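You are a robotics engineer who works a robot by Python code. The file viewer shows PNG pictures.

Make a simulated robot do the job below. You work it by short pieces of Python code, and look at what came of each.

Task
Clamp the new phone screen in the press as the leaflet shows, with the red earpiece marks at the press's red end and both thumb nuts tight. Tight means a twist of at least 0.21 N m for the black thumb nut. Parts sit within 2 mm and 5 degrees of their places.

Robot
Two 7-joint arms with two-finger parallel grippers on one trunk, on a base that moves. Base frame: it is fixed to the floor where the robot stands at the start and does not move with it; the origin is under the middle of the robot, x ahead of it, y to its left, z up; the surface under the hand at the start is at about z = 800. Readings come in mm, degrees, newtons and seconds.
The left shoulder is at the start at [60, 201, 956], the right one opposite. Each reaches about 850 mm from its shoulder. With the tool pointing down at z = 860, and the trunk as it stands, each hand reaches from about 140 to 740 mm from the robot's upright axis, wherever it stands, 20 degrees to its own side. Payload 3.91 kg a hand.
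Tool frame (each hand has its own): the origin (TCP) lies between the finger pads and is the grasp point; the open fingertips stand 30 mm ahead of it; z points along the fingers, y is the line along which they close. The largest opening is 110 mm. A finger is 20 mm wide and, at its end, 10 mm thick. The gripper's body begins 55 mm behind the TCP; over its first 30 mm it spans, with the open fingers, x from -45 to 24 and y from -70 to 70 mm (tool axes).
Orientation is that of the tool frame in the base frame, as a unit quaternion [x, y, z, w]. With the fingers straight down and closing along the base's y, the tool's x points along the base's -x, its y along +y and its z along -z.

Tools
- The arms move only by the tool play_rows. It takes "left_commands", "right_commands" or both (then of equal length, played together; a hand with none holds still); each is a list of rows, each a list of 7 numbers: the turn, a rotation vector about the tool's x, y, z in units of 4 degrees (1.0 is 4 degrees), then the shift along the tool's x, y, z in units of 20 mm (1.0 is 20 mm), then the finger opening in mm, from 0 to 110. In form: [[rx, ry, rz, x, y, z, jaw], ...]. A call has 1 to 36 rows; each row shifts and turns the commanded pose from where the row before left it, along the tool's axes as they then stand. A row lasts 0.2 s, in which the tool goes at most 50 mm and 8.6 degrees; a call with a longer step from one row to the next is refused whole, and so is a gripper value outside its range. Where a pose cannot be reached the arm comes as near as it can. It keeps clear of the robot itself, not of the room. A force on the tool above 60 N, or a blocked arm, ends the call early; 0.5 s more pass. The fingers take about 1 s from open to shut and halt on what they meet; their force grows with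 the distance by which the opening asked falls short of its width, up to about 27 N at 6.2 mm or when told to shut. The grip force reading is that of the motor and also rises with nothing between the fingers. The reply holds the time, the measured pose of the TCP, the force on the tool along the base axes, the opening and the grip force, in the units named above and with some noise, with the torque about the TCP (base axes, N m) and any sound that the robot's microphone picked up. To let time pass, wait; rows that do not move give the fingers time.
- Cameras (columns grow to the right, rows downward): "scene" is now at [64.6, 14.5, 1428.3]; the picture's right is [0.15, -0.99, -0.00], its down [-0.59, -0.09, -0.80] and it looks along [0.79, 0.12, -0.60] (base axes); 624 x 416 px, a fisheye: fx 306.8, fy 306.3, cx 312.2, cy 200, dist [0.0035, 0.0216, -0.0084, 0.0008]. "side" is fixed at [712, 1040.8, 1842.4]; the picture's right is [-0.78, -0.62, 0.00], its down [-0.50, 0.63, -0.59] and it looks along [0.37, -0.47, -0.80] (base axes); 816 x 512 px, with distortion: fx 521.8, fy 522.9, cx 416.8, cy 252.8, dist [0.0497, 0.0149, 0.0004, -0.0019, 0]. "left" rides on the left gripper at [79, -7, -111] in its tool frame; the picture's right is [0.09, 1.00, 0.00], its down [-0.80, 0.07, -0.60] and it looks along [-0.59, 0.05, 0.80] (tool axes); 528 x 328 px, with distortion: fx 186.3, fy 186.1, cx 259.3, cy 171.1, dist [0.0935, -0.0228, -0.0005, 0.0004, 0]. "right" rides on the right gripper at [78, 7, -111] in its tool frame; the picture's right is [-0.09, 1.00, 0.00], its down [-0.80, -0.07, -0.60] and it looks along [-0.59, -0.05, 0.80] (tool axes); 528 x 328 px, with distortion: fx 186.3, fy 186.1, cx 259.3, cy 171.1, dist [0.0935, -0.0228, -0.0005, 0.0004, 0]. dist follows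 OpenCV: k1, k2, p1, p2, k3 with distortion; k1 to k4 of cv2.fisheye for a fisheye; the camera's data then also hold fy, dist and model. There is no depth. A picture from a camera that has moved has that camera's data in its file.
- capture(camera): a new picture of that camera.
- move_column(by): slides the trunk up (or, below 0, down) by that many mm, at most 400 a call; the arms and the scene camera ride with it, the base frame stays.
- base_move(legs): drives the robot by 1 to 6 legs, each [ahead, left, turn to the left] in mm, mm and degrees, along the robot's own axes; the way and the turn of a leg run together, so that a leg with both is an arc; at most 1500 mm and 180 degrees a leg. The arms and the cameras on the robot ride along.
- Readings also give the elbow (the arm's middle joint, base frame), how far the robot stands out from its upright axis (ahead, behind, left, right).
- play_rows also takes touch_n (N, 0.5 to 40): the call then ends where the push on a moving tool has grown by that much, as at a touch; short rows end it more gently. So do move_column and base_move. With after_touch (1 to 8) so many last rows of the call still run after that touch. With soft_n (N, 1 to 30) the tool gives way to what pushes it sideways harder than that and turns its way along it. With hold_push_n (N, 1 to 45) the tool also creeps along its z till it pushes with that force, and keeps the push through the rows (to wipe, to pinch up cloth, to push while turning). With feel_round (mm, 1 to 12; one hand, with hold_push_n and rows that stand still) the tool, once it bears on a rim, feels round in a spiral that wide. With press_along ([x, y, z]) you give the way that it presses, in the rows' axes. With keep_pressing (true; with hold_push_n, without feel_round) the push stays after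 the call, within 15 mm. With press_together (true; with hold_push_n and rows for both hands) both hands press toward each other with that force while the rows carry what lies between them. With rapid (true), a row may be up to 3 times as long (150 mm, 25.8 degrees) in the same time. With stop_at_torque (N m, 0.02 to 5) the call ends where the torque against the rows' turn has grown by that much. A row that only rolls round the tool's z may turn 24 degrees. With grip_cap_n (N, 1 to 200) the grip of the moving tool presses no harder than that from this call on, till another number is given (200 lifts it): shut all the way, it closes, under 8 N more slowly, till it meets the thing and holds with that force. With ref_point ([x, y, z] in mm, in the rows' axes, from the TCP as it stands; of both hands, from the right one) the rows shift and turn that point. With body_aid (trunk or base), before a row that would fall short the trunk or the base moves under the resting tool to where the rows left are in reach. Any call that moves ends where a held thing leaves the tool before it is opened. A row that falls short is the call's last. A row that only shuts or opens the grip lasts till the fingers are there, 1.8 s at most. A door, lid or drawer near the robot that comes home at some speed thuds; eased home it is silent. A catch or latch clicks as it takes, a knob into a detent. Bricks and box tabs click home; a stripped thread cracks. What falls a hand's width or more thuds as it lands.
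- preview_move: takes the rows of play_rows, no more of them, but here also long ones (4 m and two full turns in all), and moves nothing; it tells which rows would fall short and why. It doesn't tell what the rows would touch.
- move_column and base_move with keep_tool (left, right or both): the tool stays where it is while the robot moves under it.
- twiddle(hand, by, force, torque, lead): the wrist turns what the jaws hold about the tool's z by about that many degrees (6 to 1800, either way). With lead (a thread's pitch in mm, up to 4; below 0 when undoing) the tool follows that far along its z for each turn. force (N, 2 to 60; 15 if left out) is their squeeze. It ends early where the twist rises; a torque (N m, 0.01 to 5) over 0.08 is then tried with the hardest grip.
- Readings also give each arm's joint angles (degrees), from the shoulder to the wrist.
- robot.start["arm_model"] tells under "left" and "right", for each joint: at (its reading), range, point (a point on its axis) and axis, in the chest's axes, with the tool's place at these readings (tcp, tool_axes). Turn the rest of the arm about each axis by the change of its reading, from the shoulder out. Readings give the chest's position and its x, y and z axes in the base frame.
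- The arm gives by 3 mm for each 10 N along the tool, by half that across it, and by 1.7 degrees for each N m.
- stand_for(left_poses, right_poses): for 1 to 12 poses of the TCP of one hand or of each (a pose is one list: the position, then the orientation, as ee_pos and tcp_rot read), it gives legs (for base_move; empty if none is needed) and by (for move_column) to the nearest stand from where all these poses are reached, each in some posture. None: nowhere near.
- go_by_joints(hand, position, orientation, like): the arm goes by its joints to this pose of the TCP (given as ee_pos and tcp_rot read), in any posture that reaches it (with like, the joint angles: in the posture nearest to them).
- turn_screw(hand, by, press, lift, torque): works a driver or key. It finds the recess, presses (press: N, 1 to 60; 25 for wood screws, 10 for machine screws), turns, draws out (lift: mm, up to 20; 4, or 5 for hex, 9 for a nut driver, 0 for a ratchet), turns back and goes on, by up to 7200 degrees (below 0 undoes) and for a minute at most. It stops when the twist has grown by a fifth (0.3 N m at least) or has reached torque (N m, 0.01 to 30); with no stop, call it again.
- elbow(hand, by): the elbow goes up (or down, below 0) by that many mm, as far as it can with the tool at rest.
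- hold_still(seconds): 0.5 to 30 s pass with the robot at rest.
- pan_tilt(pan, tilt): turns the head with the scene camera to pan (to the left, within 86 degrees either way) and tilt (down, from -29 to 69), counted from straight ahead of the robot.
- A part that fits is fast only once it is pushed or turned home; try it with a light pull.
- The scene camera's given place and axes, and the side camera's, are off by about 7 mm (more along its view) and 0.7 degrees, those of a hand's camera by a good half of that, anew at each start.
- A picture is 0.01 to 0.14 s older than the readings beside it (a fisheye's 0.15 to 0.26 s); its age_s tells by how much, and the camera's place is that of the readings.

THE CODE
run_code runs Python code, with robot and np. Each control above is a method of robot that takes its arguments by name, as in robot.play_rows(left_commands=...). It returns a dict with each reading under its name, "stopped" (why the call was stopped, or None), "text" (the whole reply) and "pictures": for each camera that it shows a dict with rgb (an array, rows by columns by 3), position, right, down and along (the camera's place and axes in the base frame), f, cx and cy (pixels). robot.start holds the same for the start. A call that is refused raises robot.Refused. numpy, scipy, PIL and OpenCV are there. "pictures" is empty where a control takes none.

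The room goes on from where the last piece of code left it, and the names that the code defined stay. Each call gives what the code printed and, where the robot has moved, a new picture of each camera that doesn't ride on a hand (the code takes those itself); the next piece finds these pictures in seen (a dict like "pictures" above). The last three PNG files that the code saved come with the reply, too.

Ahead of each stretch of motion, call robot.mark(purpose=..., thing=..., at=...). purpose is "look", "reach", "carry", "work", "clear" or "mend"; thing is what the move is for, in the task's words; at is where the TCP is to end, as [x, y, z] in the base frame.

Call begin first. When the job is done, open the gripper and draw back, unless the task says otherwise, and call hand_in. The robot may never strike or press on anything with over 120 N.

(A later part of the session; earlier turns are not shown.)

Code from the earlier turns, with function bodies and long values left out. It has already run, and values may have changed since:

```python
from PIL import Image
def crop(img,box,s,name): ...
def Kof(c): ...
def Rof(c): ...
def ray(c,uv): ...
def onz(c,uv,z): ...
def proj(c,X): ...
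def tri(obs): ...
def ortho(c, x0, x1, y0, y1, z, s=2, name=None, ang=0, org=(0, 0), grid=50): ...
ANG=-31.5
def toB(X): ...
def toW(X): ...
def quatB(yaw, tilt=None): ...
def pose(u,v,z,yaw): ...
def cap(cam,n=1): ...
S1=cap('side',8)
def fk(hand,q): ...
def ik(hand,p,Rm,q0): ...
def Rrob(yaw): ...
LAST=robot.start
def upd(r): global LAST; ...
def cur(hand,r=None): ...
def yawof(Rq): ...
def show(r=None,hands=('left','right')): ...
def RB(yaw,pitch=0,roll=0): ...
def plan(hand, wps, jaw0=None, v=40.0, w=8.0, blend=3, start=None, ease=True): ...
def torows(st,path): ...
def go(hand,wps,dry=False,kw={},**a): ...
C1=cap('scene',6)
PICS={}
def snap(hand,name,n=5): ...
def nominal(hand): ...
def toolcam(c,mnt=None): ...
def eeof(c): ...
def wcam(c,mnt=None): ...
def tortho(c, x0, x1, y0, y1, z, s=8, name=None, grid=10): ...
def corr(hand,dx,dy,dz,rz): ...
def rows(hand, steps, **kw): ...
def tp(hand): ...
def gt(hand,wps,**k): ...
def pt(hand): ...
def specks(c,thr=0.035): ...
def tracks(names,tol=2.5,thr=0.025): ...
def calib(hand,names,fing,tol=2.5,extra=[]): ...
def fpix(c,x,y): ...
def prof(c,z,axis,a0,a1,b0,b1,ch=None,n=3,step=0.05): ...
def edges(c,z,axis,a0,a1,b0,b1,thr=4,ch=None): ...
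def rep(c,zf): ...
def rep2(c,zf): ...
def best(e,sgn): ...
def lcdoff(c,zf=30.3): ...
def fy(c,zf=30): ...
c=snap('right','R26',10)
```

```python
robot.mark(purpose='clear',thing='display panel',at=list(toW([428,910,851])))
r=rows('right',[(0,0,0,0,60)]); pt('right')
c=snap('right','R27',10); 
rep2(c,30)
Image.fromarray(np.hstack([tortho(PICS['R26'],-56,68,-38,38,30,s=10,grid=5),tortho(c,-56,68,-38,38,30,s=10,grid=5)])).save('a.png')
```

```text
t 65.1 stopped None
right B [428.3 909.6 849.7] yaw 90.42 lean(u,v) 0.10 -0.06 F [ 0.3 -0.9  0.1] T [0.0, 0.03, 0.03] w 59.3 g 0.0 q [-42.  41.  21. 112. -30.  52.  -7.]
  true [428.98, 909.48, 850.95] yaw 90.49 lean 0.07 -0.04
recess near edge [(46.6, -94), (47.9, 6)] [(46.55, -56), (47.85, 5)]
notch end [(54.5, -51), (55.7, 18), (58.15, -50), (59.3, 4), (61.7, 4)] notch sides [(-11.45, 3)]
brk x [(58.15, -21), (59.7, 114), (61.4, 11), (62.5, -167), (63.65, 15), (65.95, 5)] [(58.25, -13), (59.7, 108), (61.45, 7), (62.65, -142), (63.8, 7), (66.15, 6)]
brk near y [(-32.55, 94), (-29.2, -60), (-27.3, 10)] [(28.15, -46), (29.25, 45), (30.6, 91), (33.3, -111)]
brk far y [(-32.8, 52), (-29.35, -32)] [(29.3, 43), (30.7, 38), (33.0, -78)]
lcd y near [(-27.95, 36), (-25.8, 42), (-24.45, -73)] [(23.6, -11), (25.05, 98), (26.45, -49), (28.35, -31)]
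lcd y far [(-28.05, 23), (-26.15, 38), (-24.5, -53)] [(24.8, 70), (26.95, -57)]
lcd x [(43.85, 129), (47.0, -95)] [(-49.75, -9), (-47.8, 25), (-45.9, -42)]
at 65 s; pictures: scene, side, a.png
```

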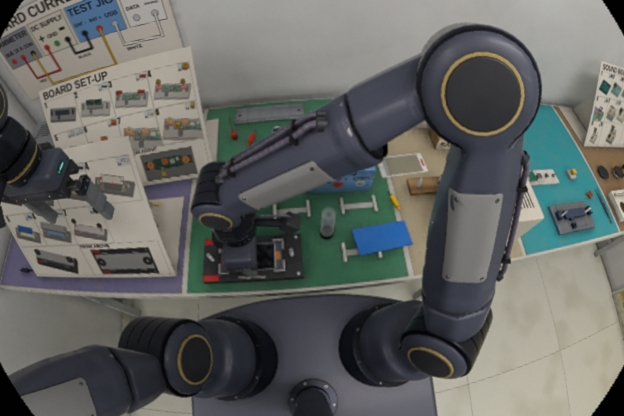

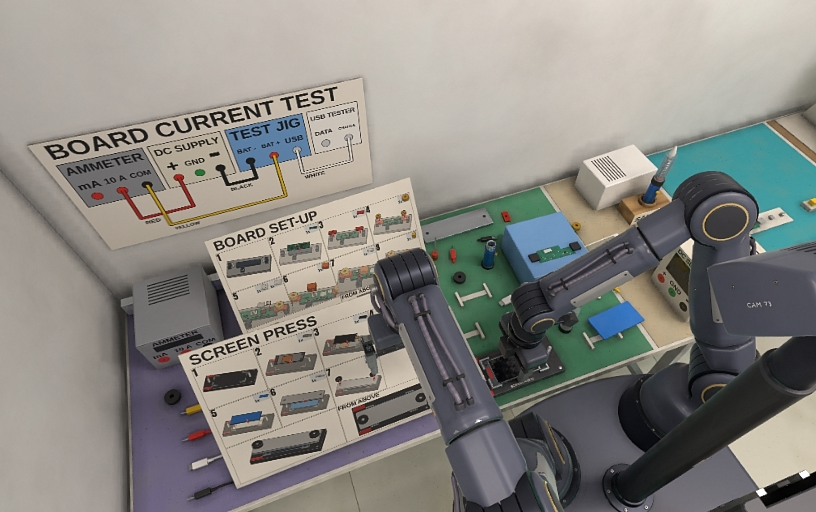

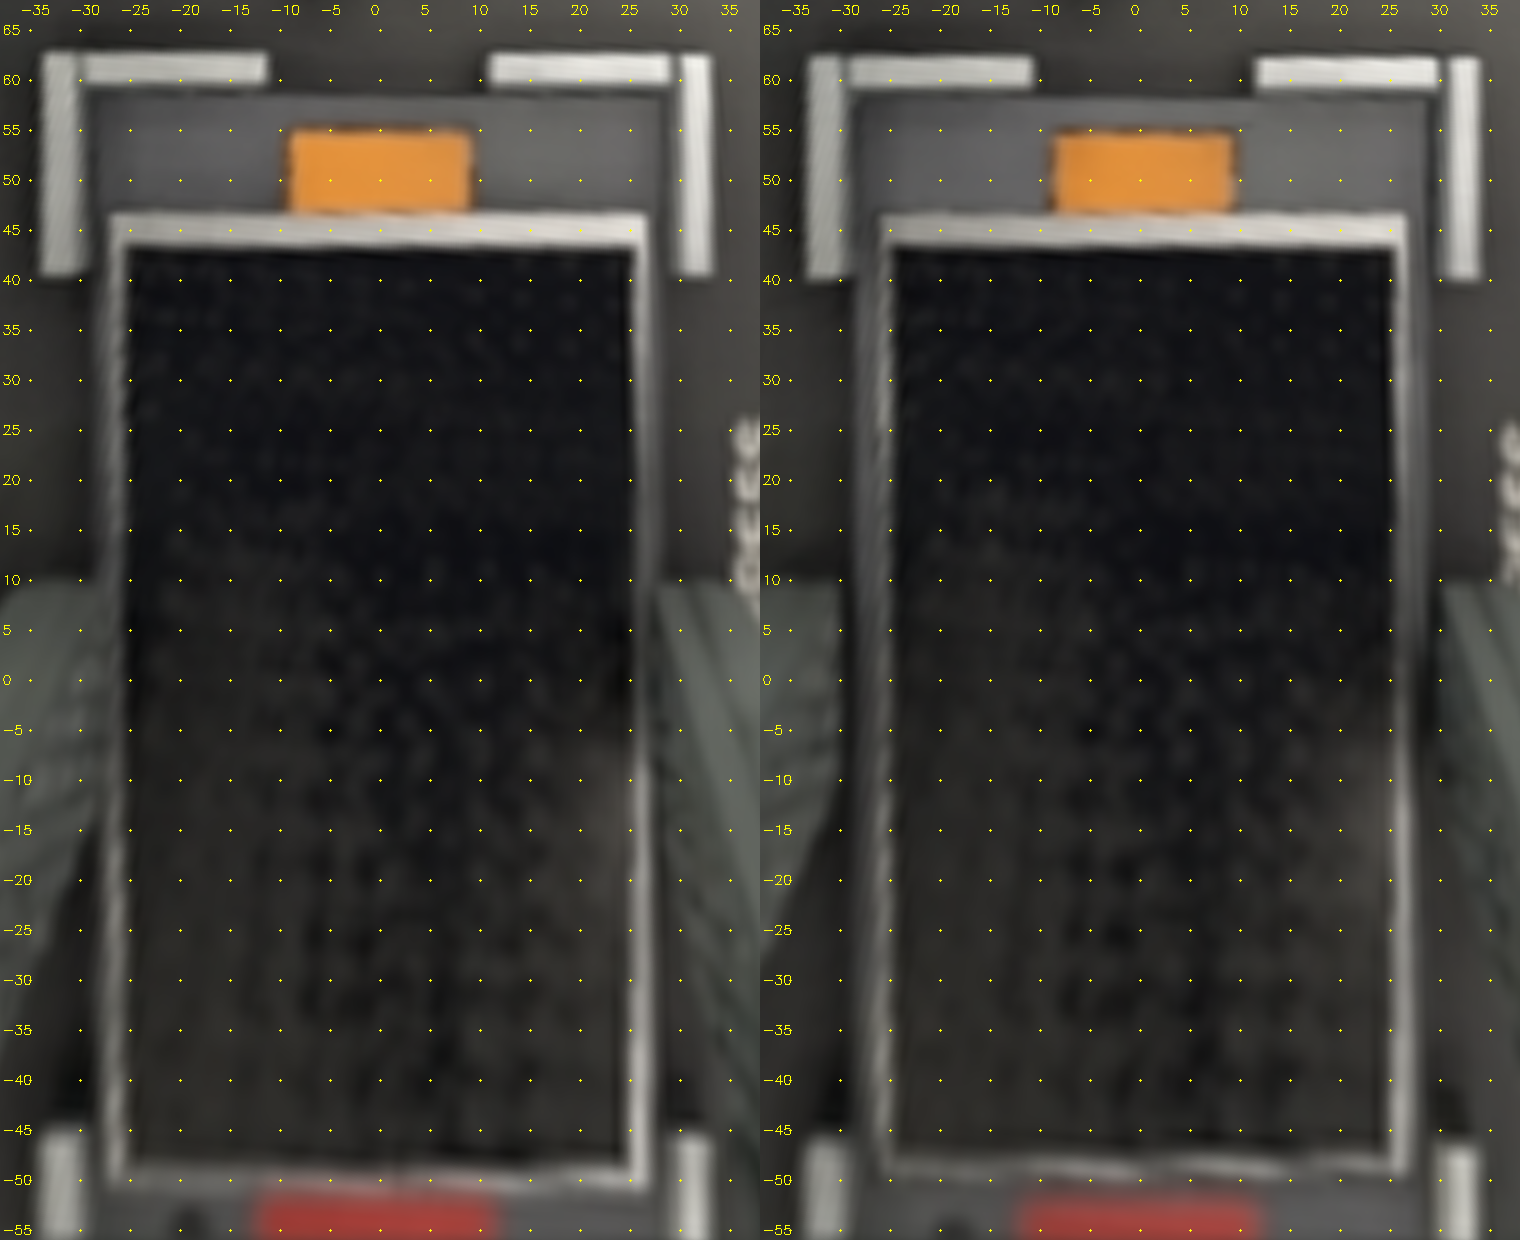

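```python
robot.mark(purpose='reach',thing='cover glass',at=list(toW([636.6,554,831])))
wps=[([428.5,910,880],RB(90.4),62,18),([440,880,940],RB(70),64),([530,720,965],RB(-5),66),([632,560,935],RB(-82),66),([636.6,554,905],RB(-85.7),66,20),([636.6,554,868],RB(-85.7),66,18)]
gt('right',wps,dry=True)
gt('right',wps)
c=snap('right','R28',8)
crop(c['rgb'],(100,0,430,210),4.5,'b.png')
p,q=eeof(c)
tortho(c,-68,70,-60,60,p[2]-802.5,s=8,grid=5,name='a.png')
crop(cap('scene',6)['rgb'],(195,220,315,295),10,'c.png')
```

```text
30 rows every row is in reach
t 71.6 stopped None
right B [635.9 554.2 864.3] yaw -85.57 lean(u,v) 0.41 0.30 F [ 0.1 -0.3  0.3] T [0.01, -0.05, -0.01] w 65.6 g 0.0 q [-13.  26. -20. 100. -13.  54.  88.]
  true [636.78, 552.07, 866.98] yaw -85.38 lean 0.16 0.30
at 72 s; pictures: scene, side, b.png, a.png, c.png
```

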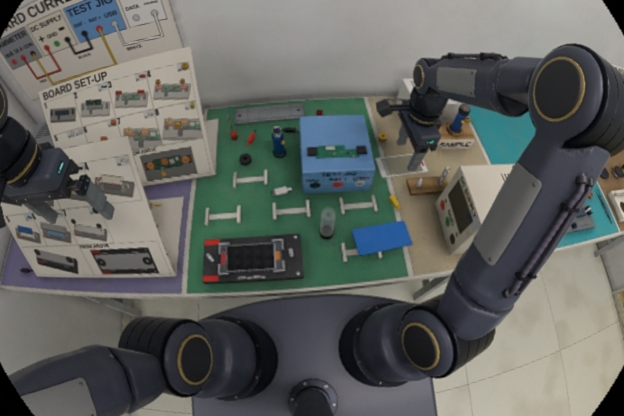

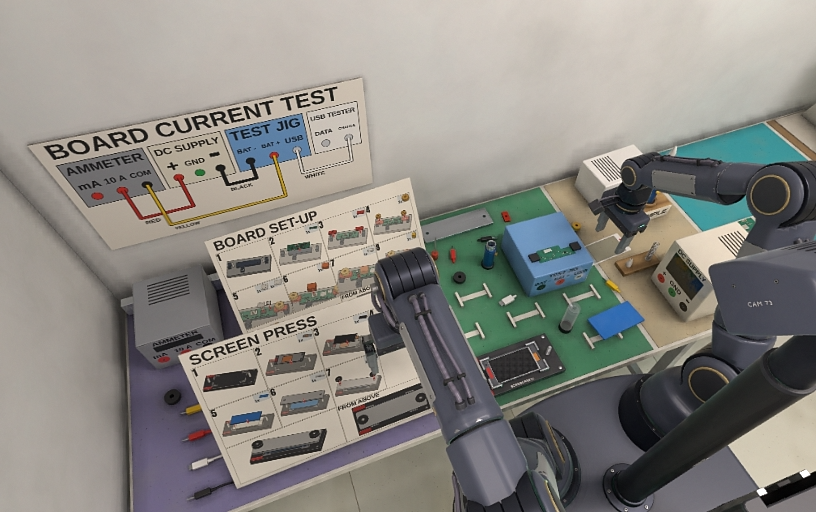

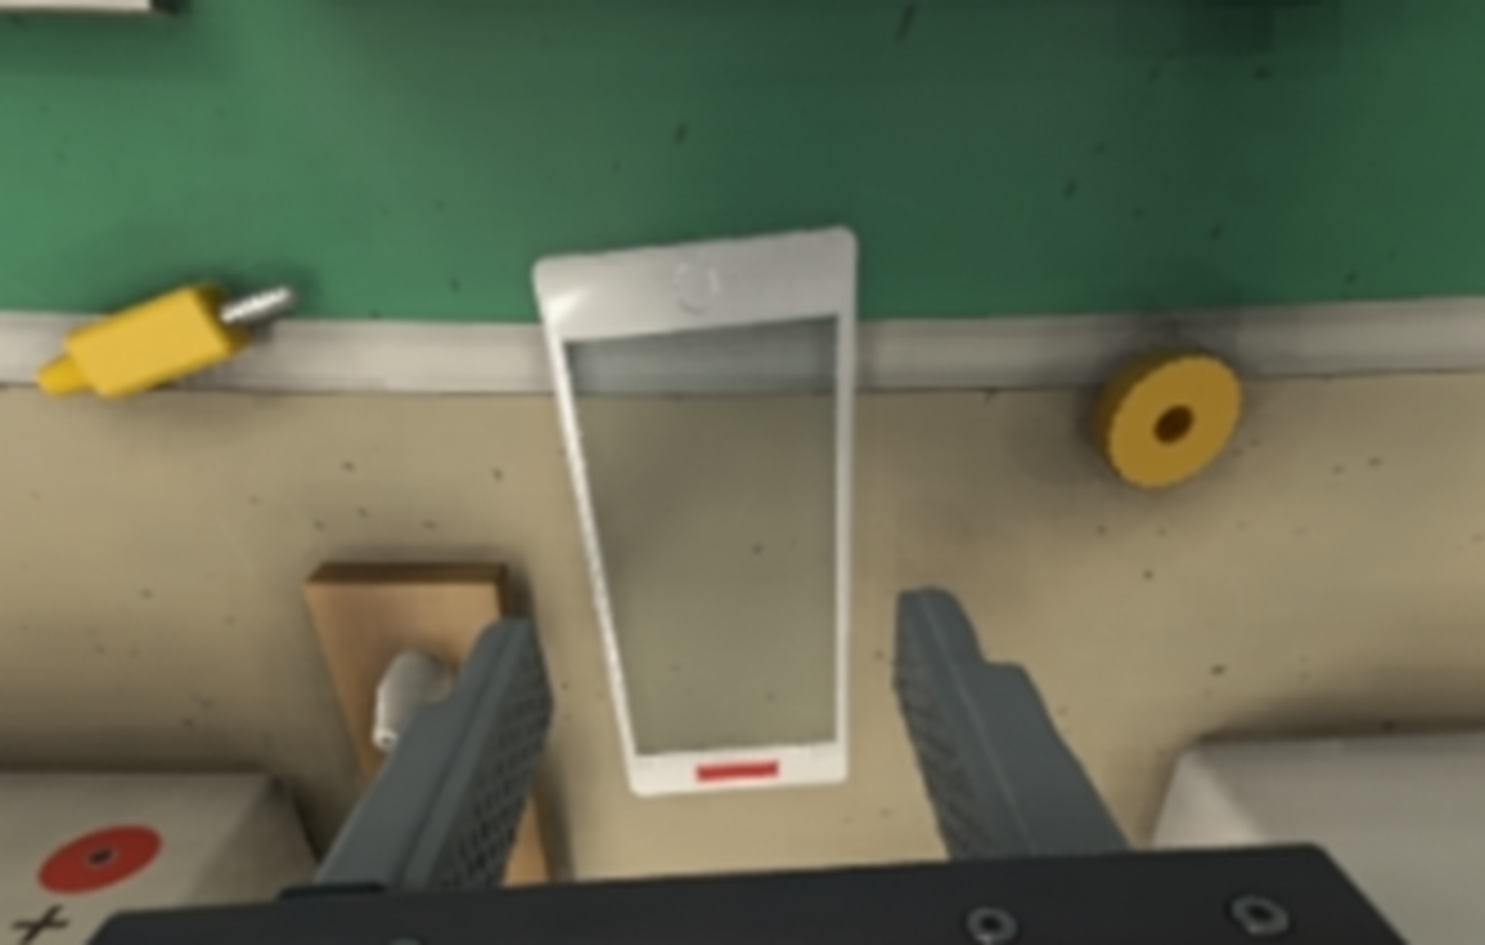

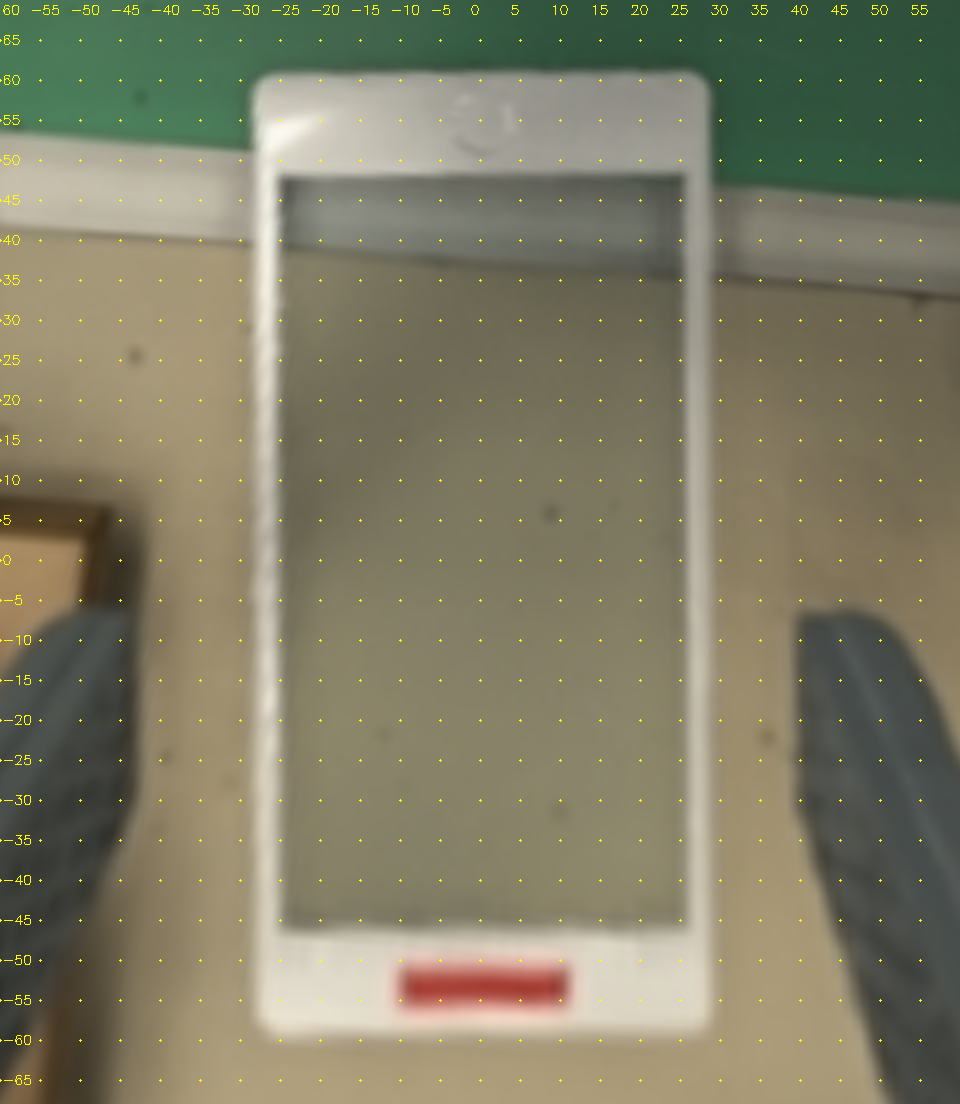

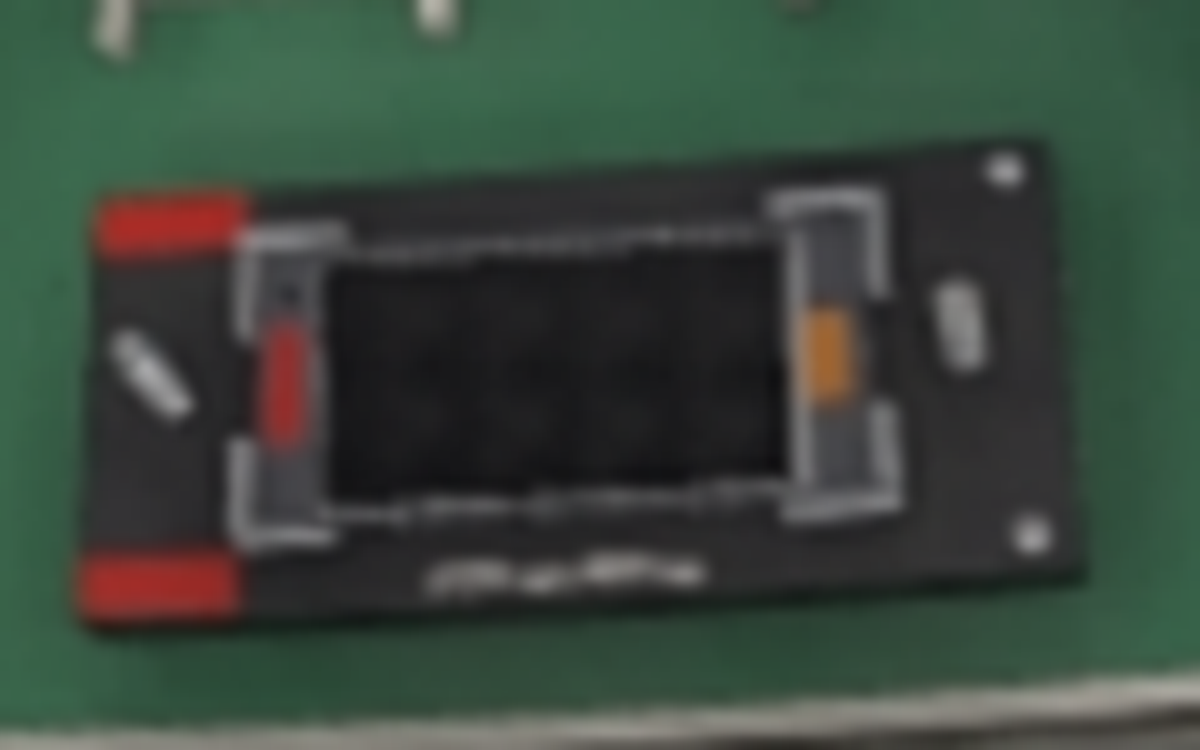

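```python
p,q=tp('right'); tgt=toB(p+q.apply([1.0,0.4,p[2]-802.5])); print(tgt)
gt('right',[([tgt[0],tgt[1],850],RB(-85.3),63.5,10),([tgt[0],tgt[1],836],RB(-85.3),63,5),([tgt[0],tgt[1],827],RB(-85.3),63,1)],blend=1,kw=dict(touch_n=2.5))
c=snap('right','R29',6)
a=tortho(c,-58,68,-50,45,28.5,s=8,grid=5)
if LAST['right_ee_pos'][2]<832.5:
    r=rows('right',[(0,0,0,0,63)]*2+[(0,0,0,0,0)],hold_push_n=2,grip_cap_n=6); pt('right')
    c=snap('right','R30',6)
    a=np.hstack([a,tortho(c,-58,68,-50,45,28.5,s=8,grid=5)])
Image.fromarray(a).save('a.png')
```

```text
[637.3 553.4 802.5]
t 74.5 stopped stopped in row 11 (right hand): the force on the tool changed by as much as was asked; the commanded pose now lies on the row's line, as far along as the tool got
right B [636.3 555.3 829.9] yaw -85.47 lean(u,v) -0.05 -0.10 F [-0.5  0.2  0.5] T [-0.01, 0.0, 0.0] w 65.0 g 0.1 q [-12.  30. -21. 101. -13.  49.  88.]
  true [637.15, 554.56, 830.85] yaw -85.50 lean -0.00 -0.25
t 77.3 stopped None
right B [636.3 555.1 829.7] yaw -85.41 lean(u,v) 0.00 0.00 F [ 0.3 -0.4  2.1] T [0.03, 0.02, -0.05] w 57.6 g 4.2 q [-11.  30. -21. 101. -13.  48.  88.]
  true [637.65, 554.6, 830.6] yaw -85.36 lean 0.10 -0.15
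at 77 s; pictures: scene, side, a.png
```

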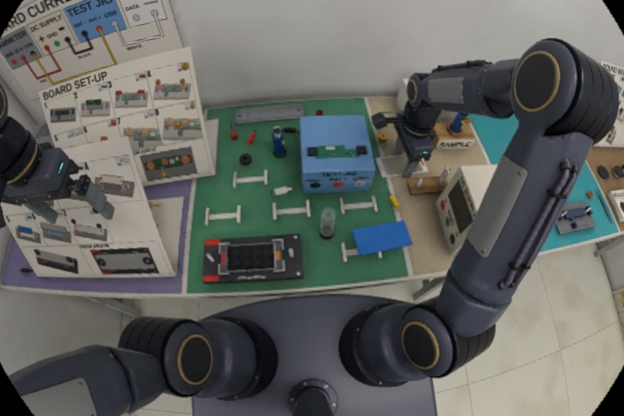

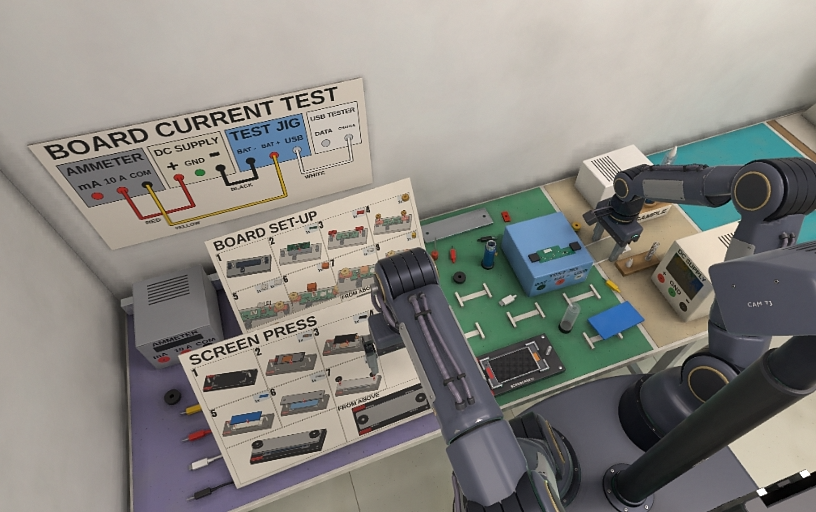

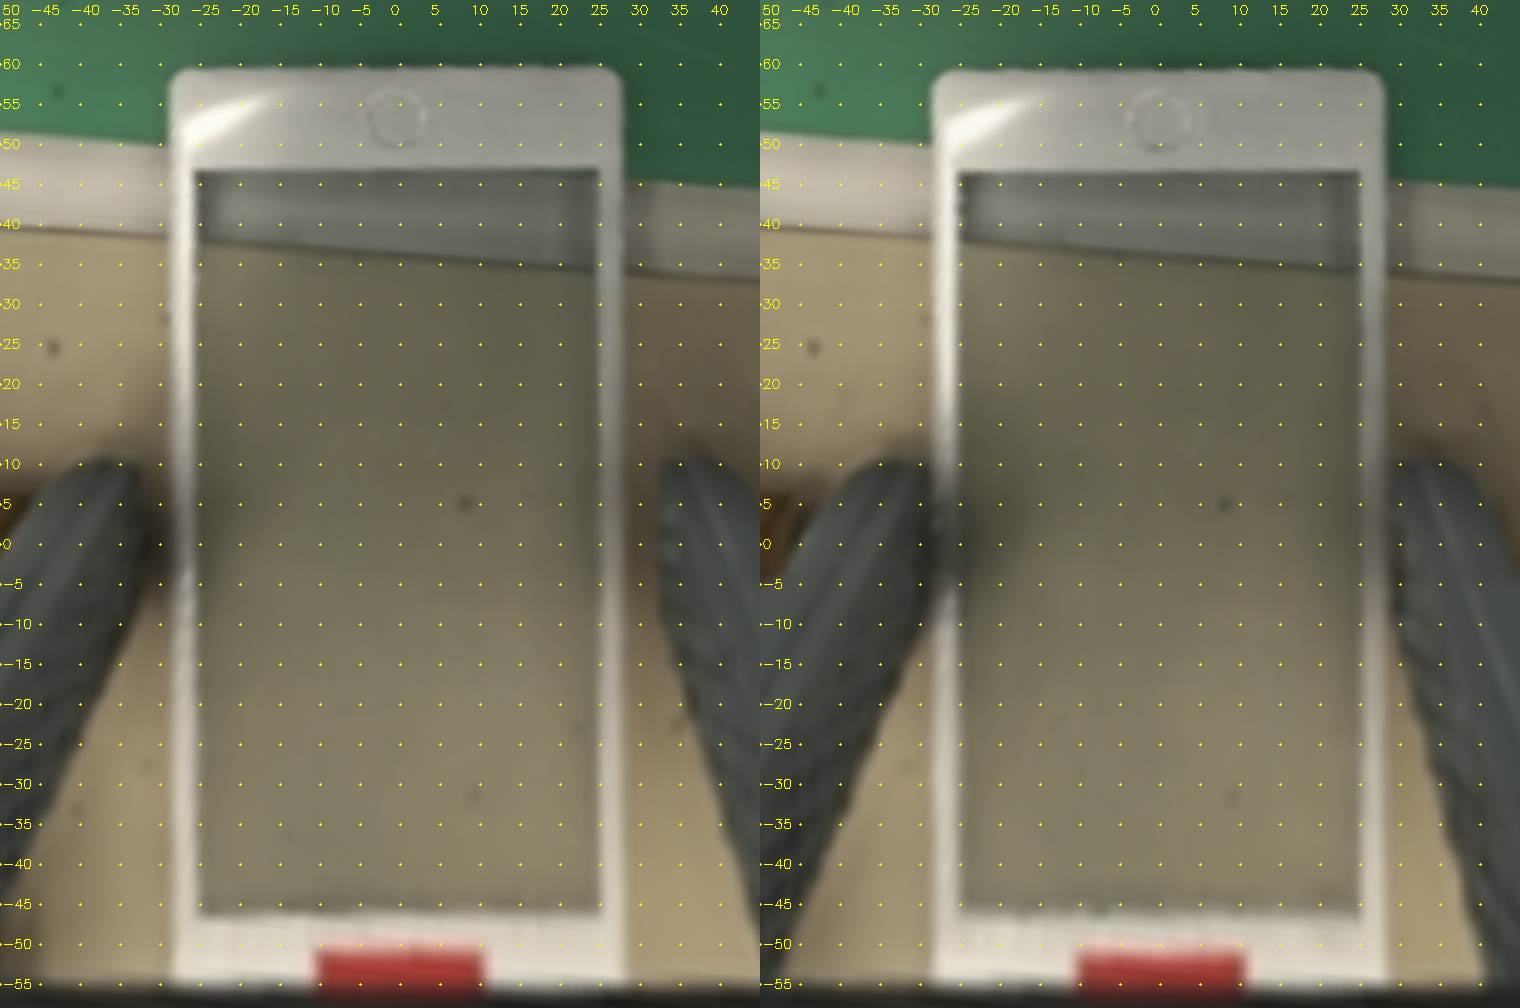

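```python
robot.mark(purpose='carry',thing='cover glass',at=list(toW([428,910,851])))
gt('right',[([637.6,554.6,843],None,0,6)],blend=1,kw=dict(grip_cap_n=7))
c=snap('right','R31',6)
def gl(c):
    o=[best(edges(c,28.5,'y',-27,-23,25,40,4),-1),best(edges(c,28.5,'y',23,27,25,40,4),1),best(edges(c,28.5,'y',-27,-23,-42,-28,4),-1),best(edges(c,28.5,'y',23,27,-42,-28,4),1),best(edges(c,28.5,'x',44,49,-18,18,4),1),best(edges(c,28.5,'x',-50,-43,-20,20,4),-1)]
    print('window',o); return np.array(o)
a=gl(PICS['R30']); b=gl(c)
if abs(a-b).max()<0.7 and LAST['right_gripper_width']>56:
    wps=[([637.6,554.6,915],RB(-85.4),0,25),([615,600,965],RB(-60),0),([530,740,960],RB(10),0),([440,895,925],RB(86),0),([428,910,900],RB(90.4),0,18),([428,910,859],RB(90.4),0,12)]
    gt('right',wps,w=7.5)
    c=snap('right','R32',10); gl(c)
    crop(c['rgb'],(150,0,380,210),6,'b.png')
tortho(c,-64,70,-38,38,35,s=9,grid=5,name='a.png');
```

```text
t 78.3 stopped None
right B [637.1 555.2 840.3] yaw -85.41 lean(u,v) -0.10 0.05 F [ 0.6  0.3 -0.1] T [0.01, 0.0, 0.0] w 57.6 g 7.6 q [-12.  29. -21. 101. -13.  50.  88.]
  true [637.28, 554.15, 842.4] yaw -85.35 lean -0.12 -0.15
window [-25.55, 25.15, -25.35, 25.1, 46.65, -46.55]
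window [-25.55, 25.0, -25.3, 24.95, 46.65, -46.25]
t 85.4 stopped None
right B [429.  914.3 858.9] yaw 90.32 lean(u,v) -0.09 0.31 F [ 1.  -0.5 -0.8] T [0.0, -0.03, -0.01] w 57.6 g 7.2 q [-42.  40.  21. 110. -29.  53.  -8.]
  true [429.05, 914.16, 858.84] yaw 90.51 lean -0.18 0.19
window [-25.3, 25.1, -25.2, 24.1, 46.5, -46.0]
at 85 s; pictures: scene, side, b.png, a.png
```

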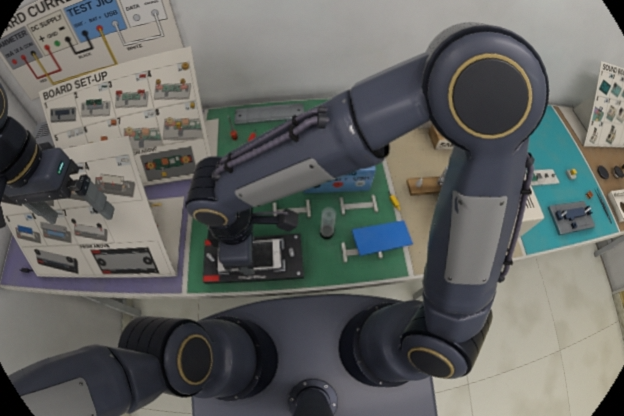

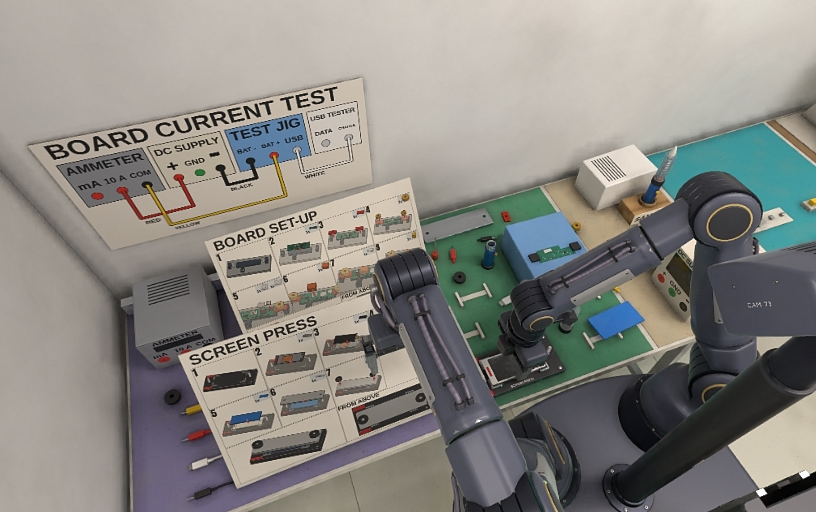

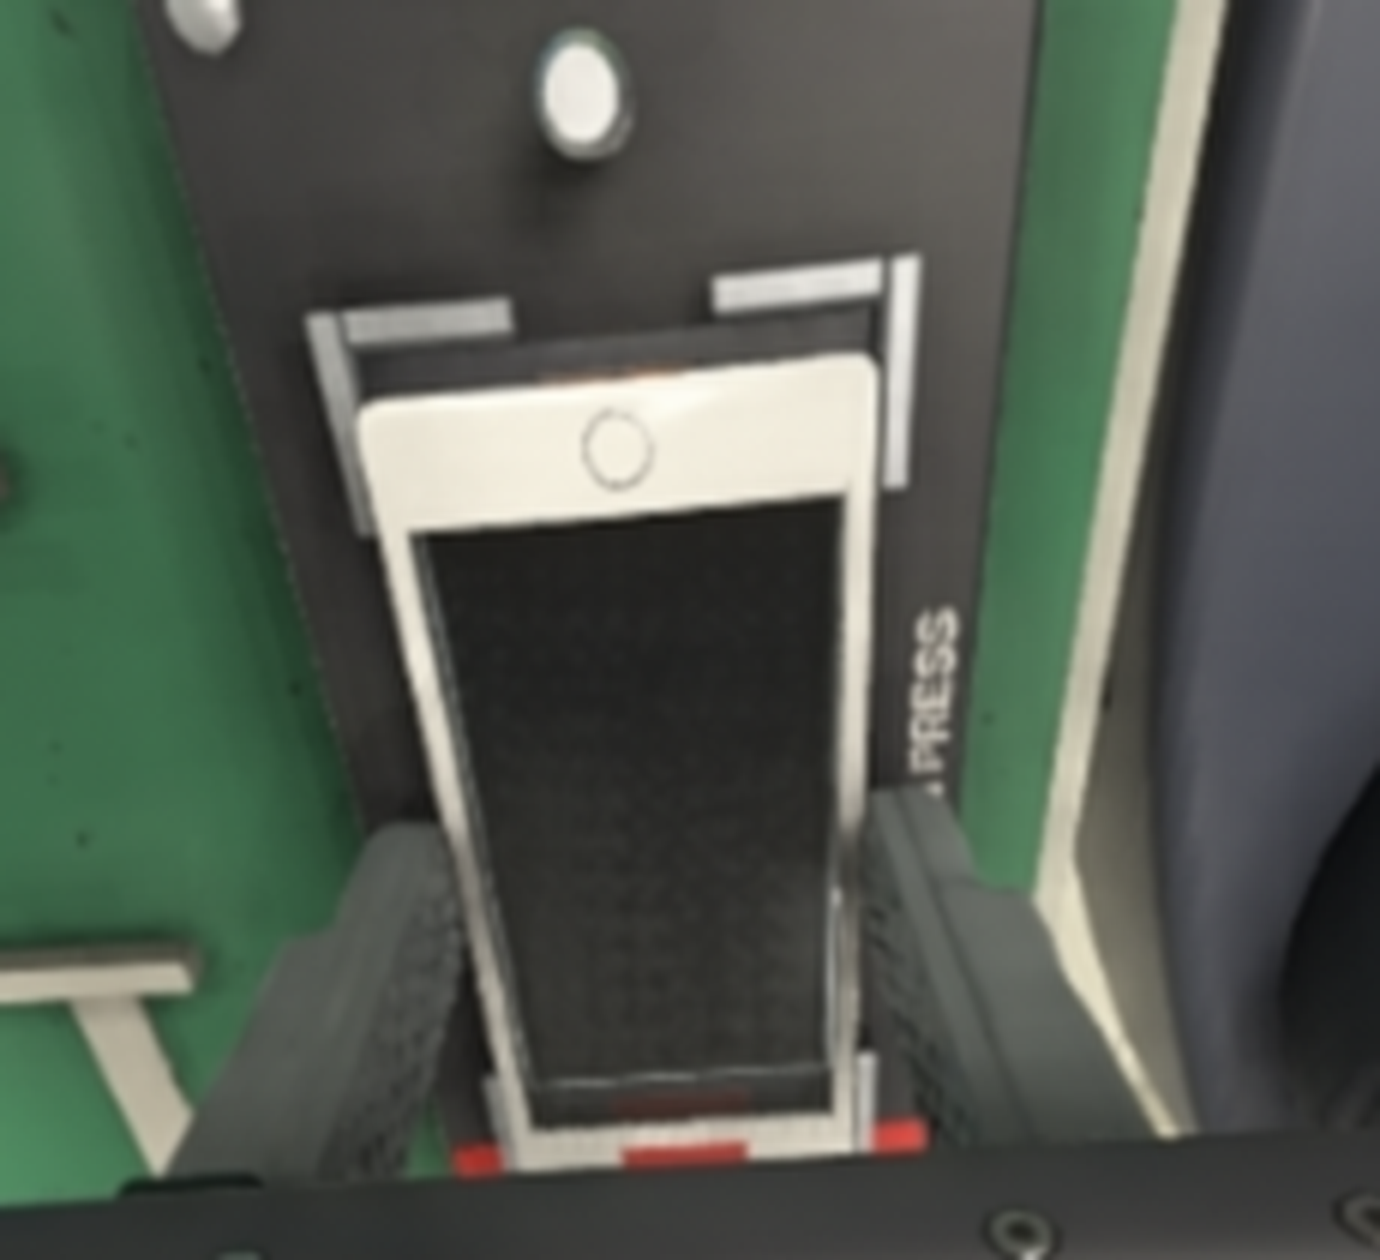

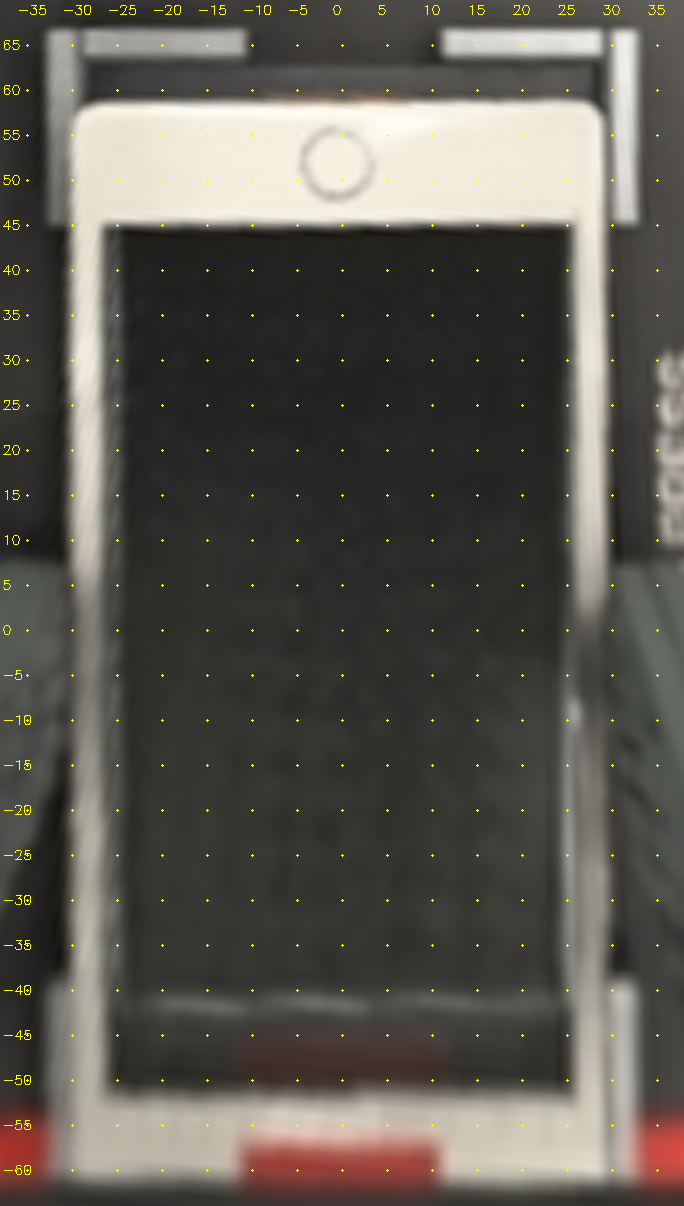

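```python
def gloff(c,zb):
    l,r_=best(edges(c,zb,'y',-36,-31.5,50,57,8),1),best(edges(c,zb,'y',31.5,36,50,57,8),-1)
    lf,rf=best(edges(c,zb,'y',-36,-31.2,-53,-48,5),1),best(edges(c,zb,'y',31.5,36,-53,-48,5),-1)
    bx=(best(edges(c,zb,'x',61.5,69,14,26),-1)+best(edges(c,zb,'x',61.5,69,-26,-14),-1))/2-2.85
    gx=best(edges(c,28.5,'x',57,61,-8,8,8),-1)
    w=gl(c)
    print('glass minus nest y: near %.2f far %.2f; near gap %.2f; span %.2f; end %.2f'%((w[0]+w[1])/2-(l+r_)/2-.15,-0.15-(lf+rf)/2-.15,bx-gx,r_-l,gx))
gloff(c,35.5)
r=rows('right',[(1.1,0.1,1.4,0,0)]*3,touch_n=2); pt('right')
c=snap('right','R33',10); gloff(c,31)
tortho(c,35,70,-38,38,30,s=18,grid=5,name='a.png');
```

```text
window [-25.3, 25.1, -25.2, 24.1, 46.5, -46.0]
glass minus nest y: near -0.20 far -0.20; near gap 4.47; span 65.60; end 59.40
t 86.4 stopped None
right B [427.6 909.8 855.4] yaw 90.32 lean(u,v) -0.09 0.31 F [-0.2  0.2 -0.6] T [0.01, 0.0, 0.01] w 57.6 g 7.4 q [-42.  40.  21. 112. -29.  52.  -8.]
  true [428.08, 909.0, 855.76] yaw 90.36 lean -0.15 0.35
window [-25.0, 24.95, -24.65, 23.9, 46.65, -45.85]
glass minus nest y: near 0.13 far -0.07; near gap 0.45; span 65.30; end 59.45
at 86 s; pictures: scene, side, a.png
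```

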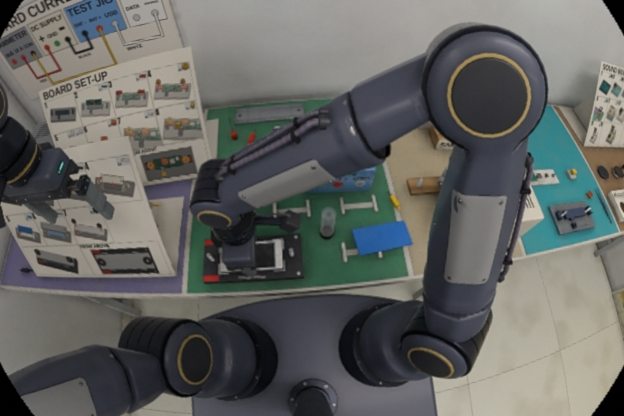

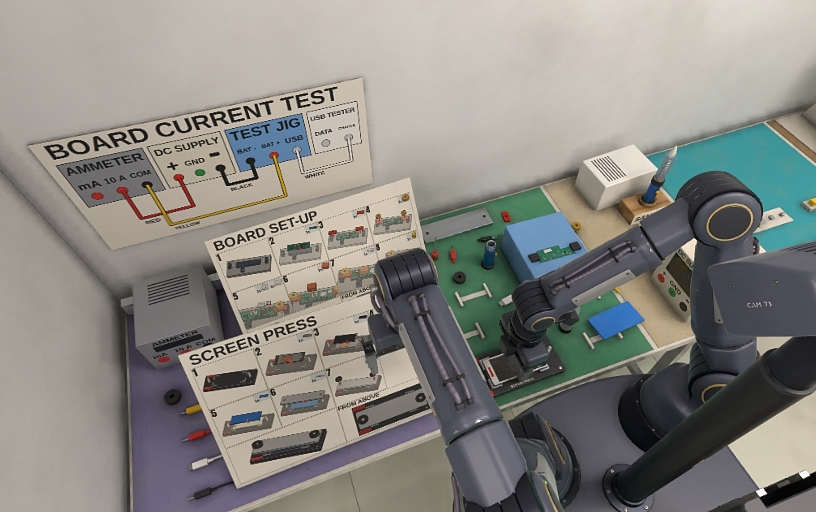

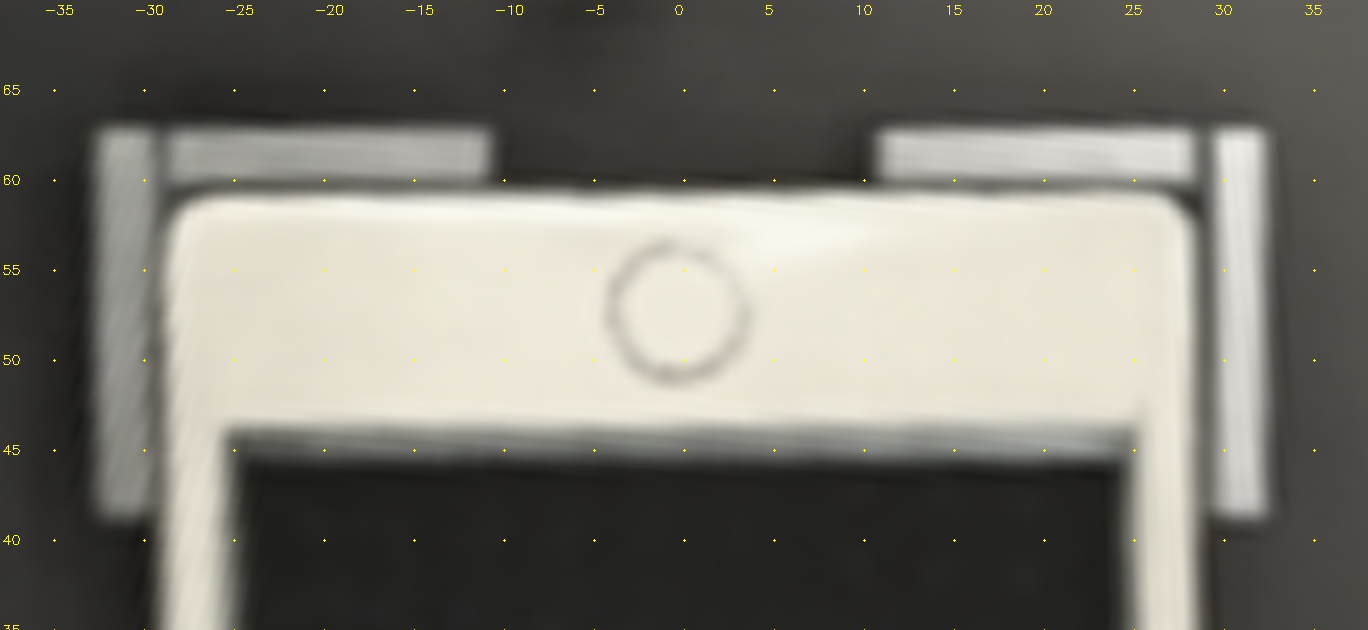

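```python
r=rows('right',[(-0.35,0,0.6,0,0)]*2+[(0,0,0.6,0,0)]*9,touch_n=2.5); pt('right')
c=snap('right','R34',10); gloff(c,27.5)
tortho(c,-58,68,-38,38,28.5,s=10,grid=5,name='a.png');
```

```text
t 89.2 stopped stopped in row 11 (right hand): the force on the tool changed by as much as was asked; the commanded pose now lies on the row's line, as far along as the tool got
right B [427.6 909.9 850.3] yaw 90.32 lean(u,v) -0.09 0.31 F [-0.4  1.2  0.2] T [0.02, -0.01, -0.03] w 57.6 g 8.0 q [-42.  40.  20. 112. -30.  52.  -7.]
  true [428.09, 909.38, 851.36] yaw 90.30 lean -0.14 0.28
window [-25.15, 25.0, -25.05, 24.8, 44.4, -46.1]
glass minus nest y: near -0.15 far -0.25; near gap 1.00; span 65.65; end 59.20
at 89 s; pictures: scene, side, a.png
```

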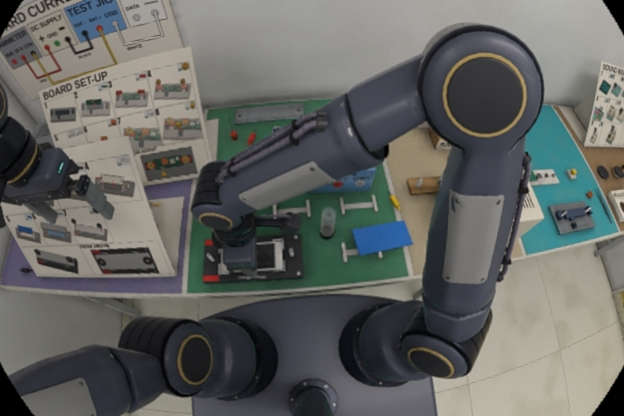

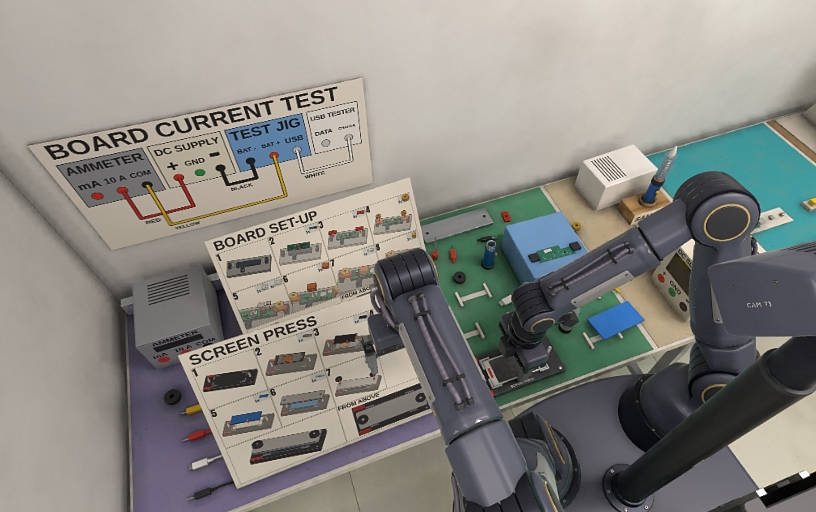

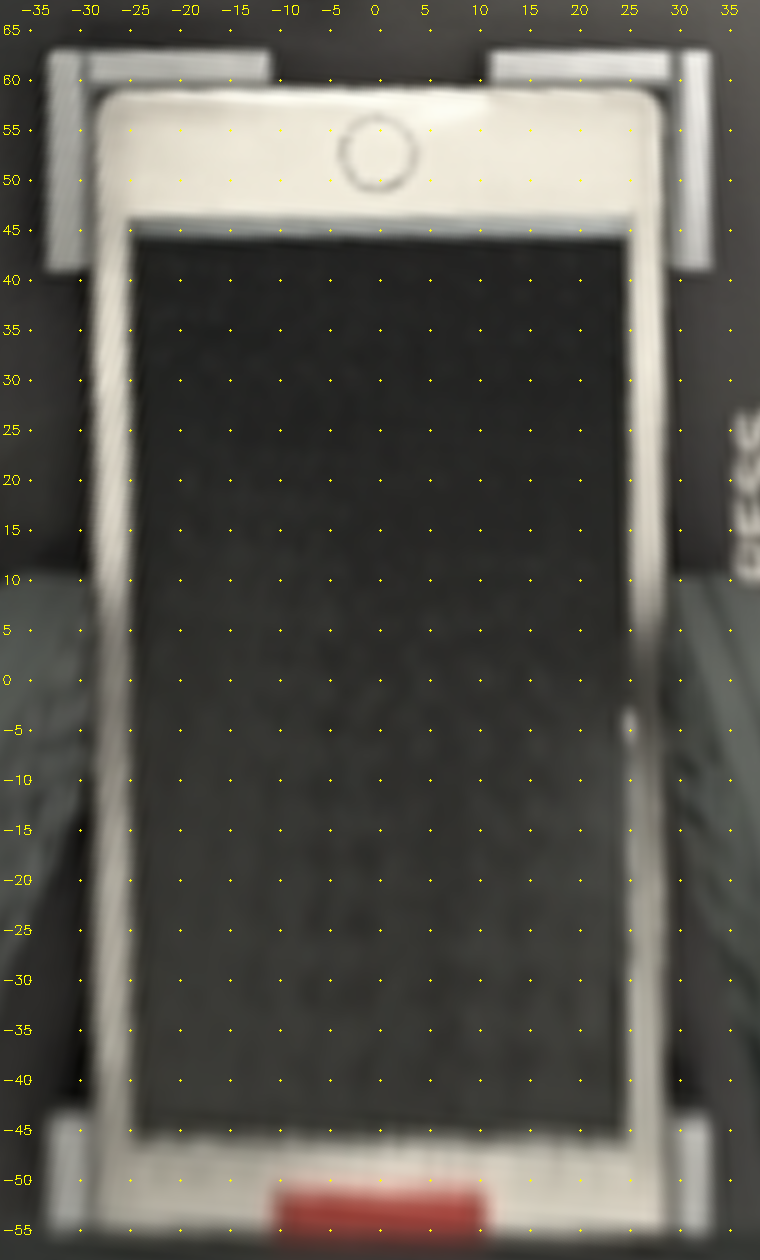

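```python
robot.mark(purpose='clear',thing='cover glass',at=list(toW([428,909.5,880])))
r=rows('right',[(0,0,0,0,66)])
c=snap('right','R35',10); gloff(c,27.5)
robot.mark(purpose='reach',thing='blue pad',at=list(toW([454,640,838])))
wps=[([428,909.5,885],RB(90.3),68,20),([433,880,930],RB(91),72),([452,660,925],RB(95.5),78),([454,640,900],RB(95.5),78,20)]
gt('right',wps)
c=snap('right','R36',8)
crop(c['rgb'],(100,0,430,210),4.5,'b.png')
S3=cap('side',6); C3=cap('scene',6)
a=ortho(wcam(c),395,505,560,740,806,s=5,grid=10,ang=ANG); b=ortho(S1,395,505,560,740,806,s=5,grid=10,ang=ANG); d=ortho(C1,395,505,560,740,806,s=5,grid=10,ang=ANG); e=ortho(wcam(PICS['R1']),395,505,560,740,806,s=5,grid=10,ang=ANG)
Image.fromarray(np.vstack([np.hstack([a,b]),np.hstack([d,e])])).save('a.png')
```

```text
t 89.9 stopped None
right B [428.7 909.9 850.9] yaw 90.32 lean(u,v) -0.09 0.31 F [-0.6  0.7 -0.1] T [-0.02, 0.01, 0.01] w 66.4 g 0.1 q [-42.  40.  20. 112. -30.  52.  -7.]
window [-25.35, 24.8, -25.4, 24.6, 44.3, -46.9]
glass minus nest y: near 0.00 far 0.10; near gap 1.00; span 65.85; end 58.95
t 93.2 stopped None
right B [452.3 639.5 899.9] yaw 95.41 lean(u,v) 0.05 -0.15 F [-0.1 -0.2 -0.2] T [-0.03, 0.01, 0.0] w 77.5 g 0.0 q [ -8.  -1.  11. 132. -22.  58. -62.]
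  true [453.52, 638.85, 900.31] yaw 95.40 lean 0.04 -0.14
at 93 s; pictures: scene, side, b.png, a.png
```

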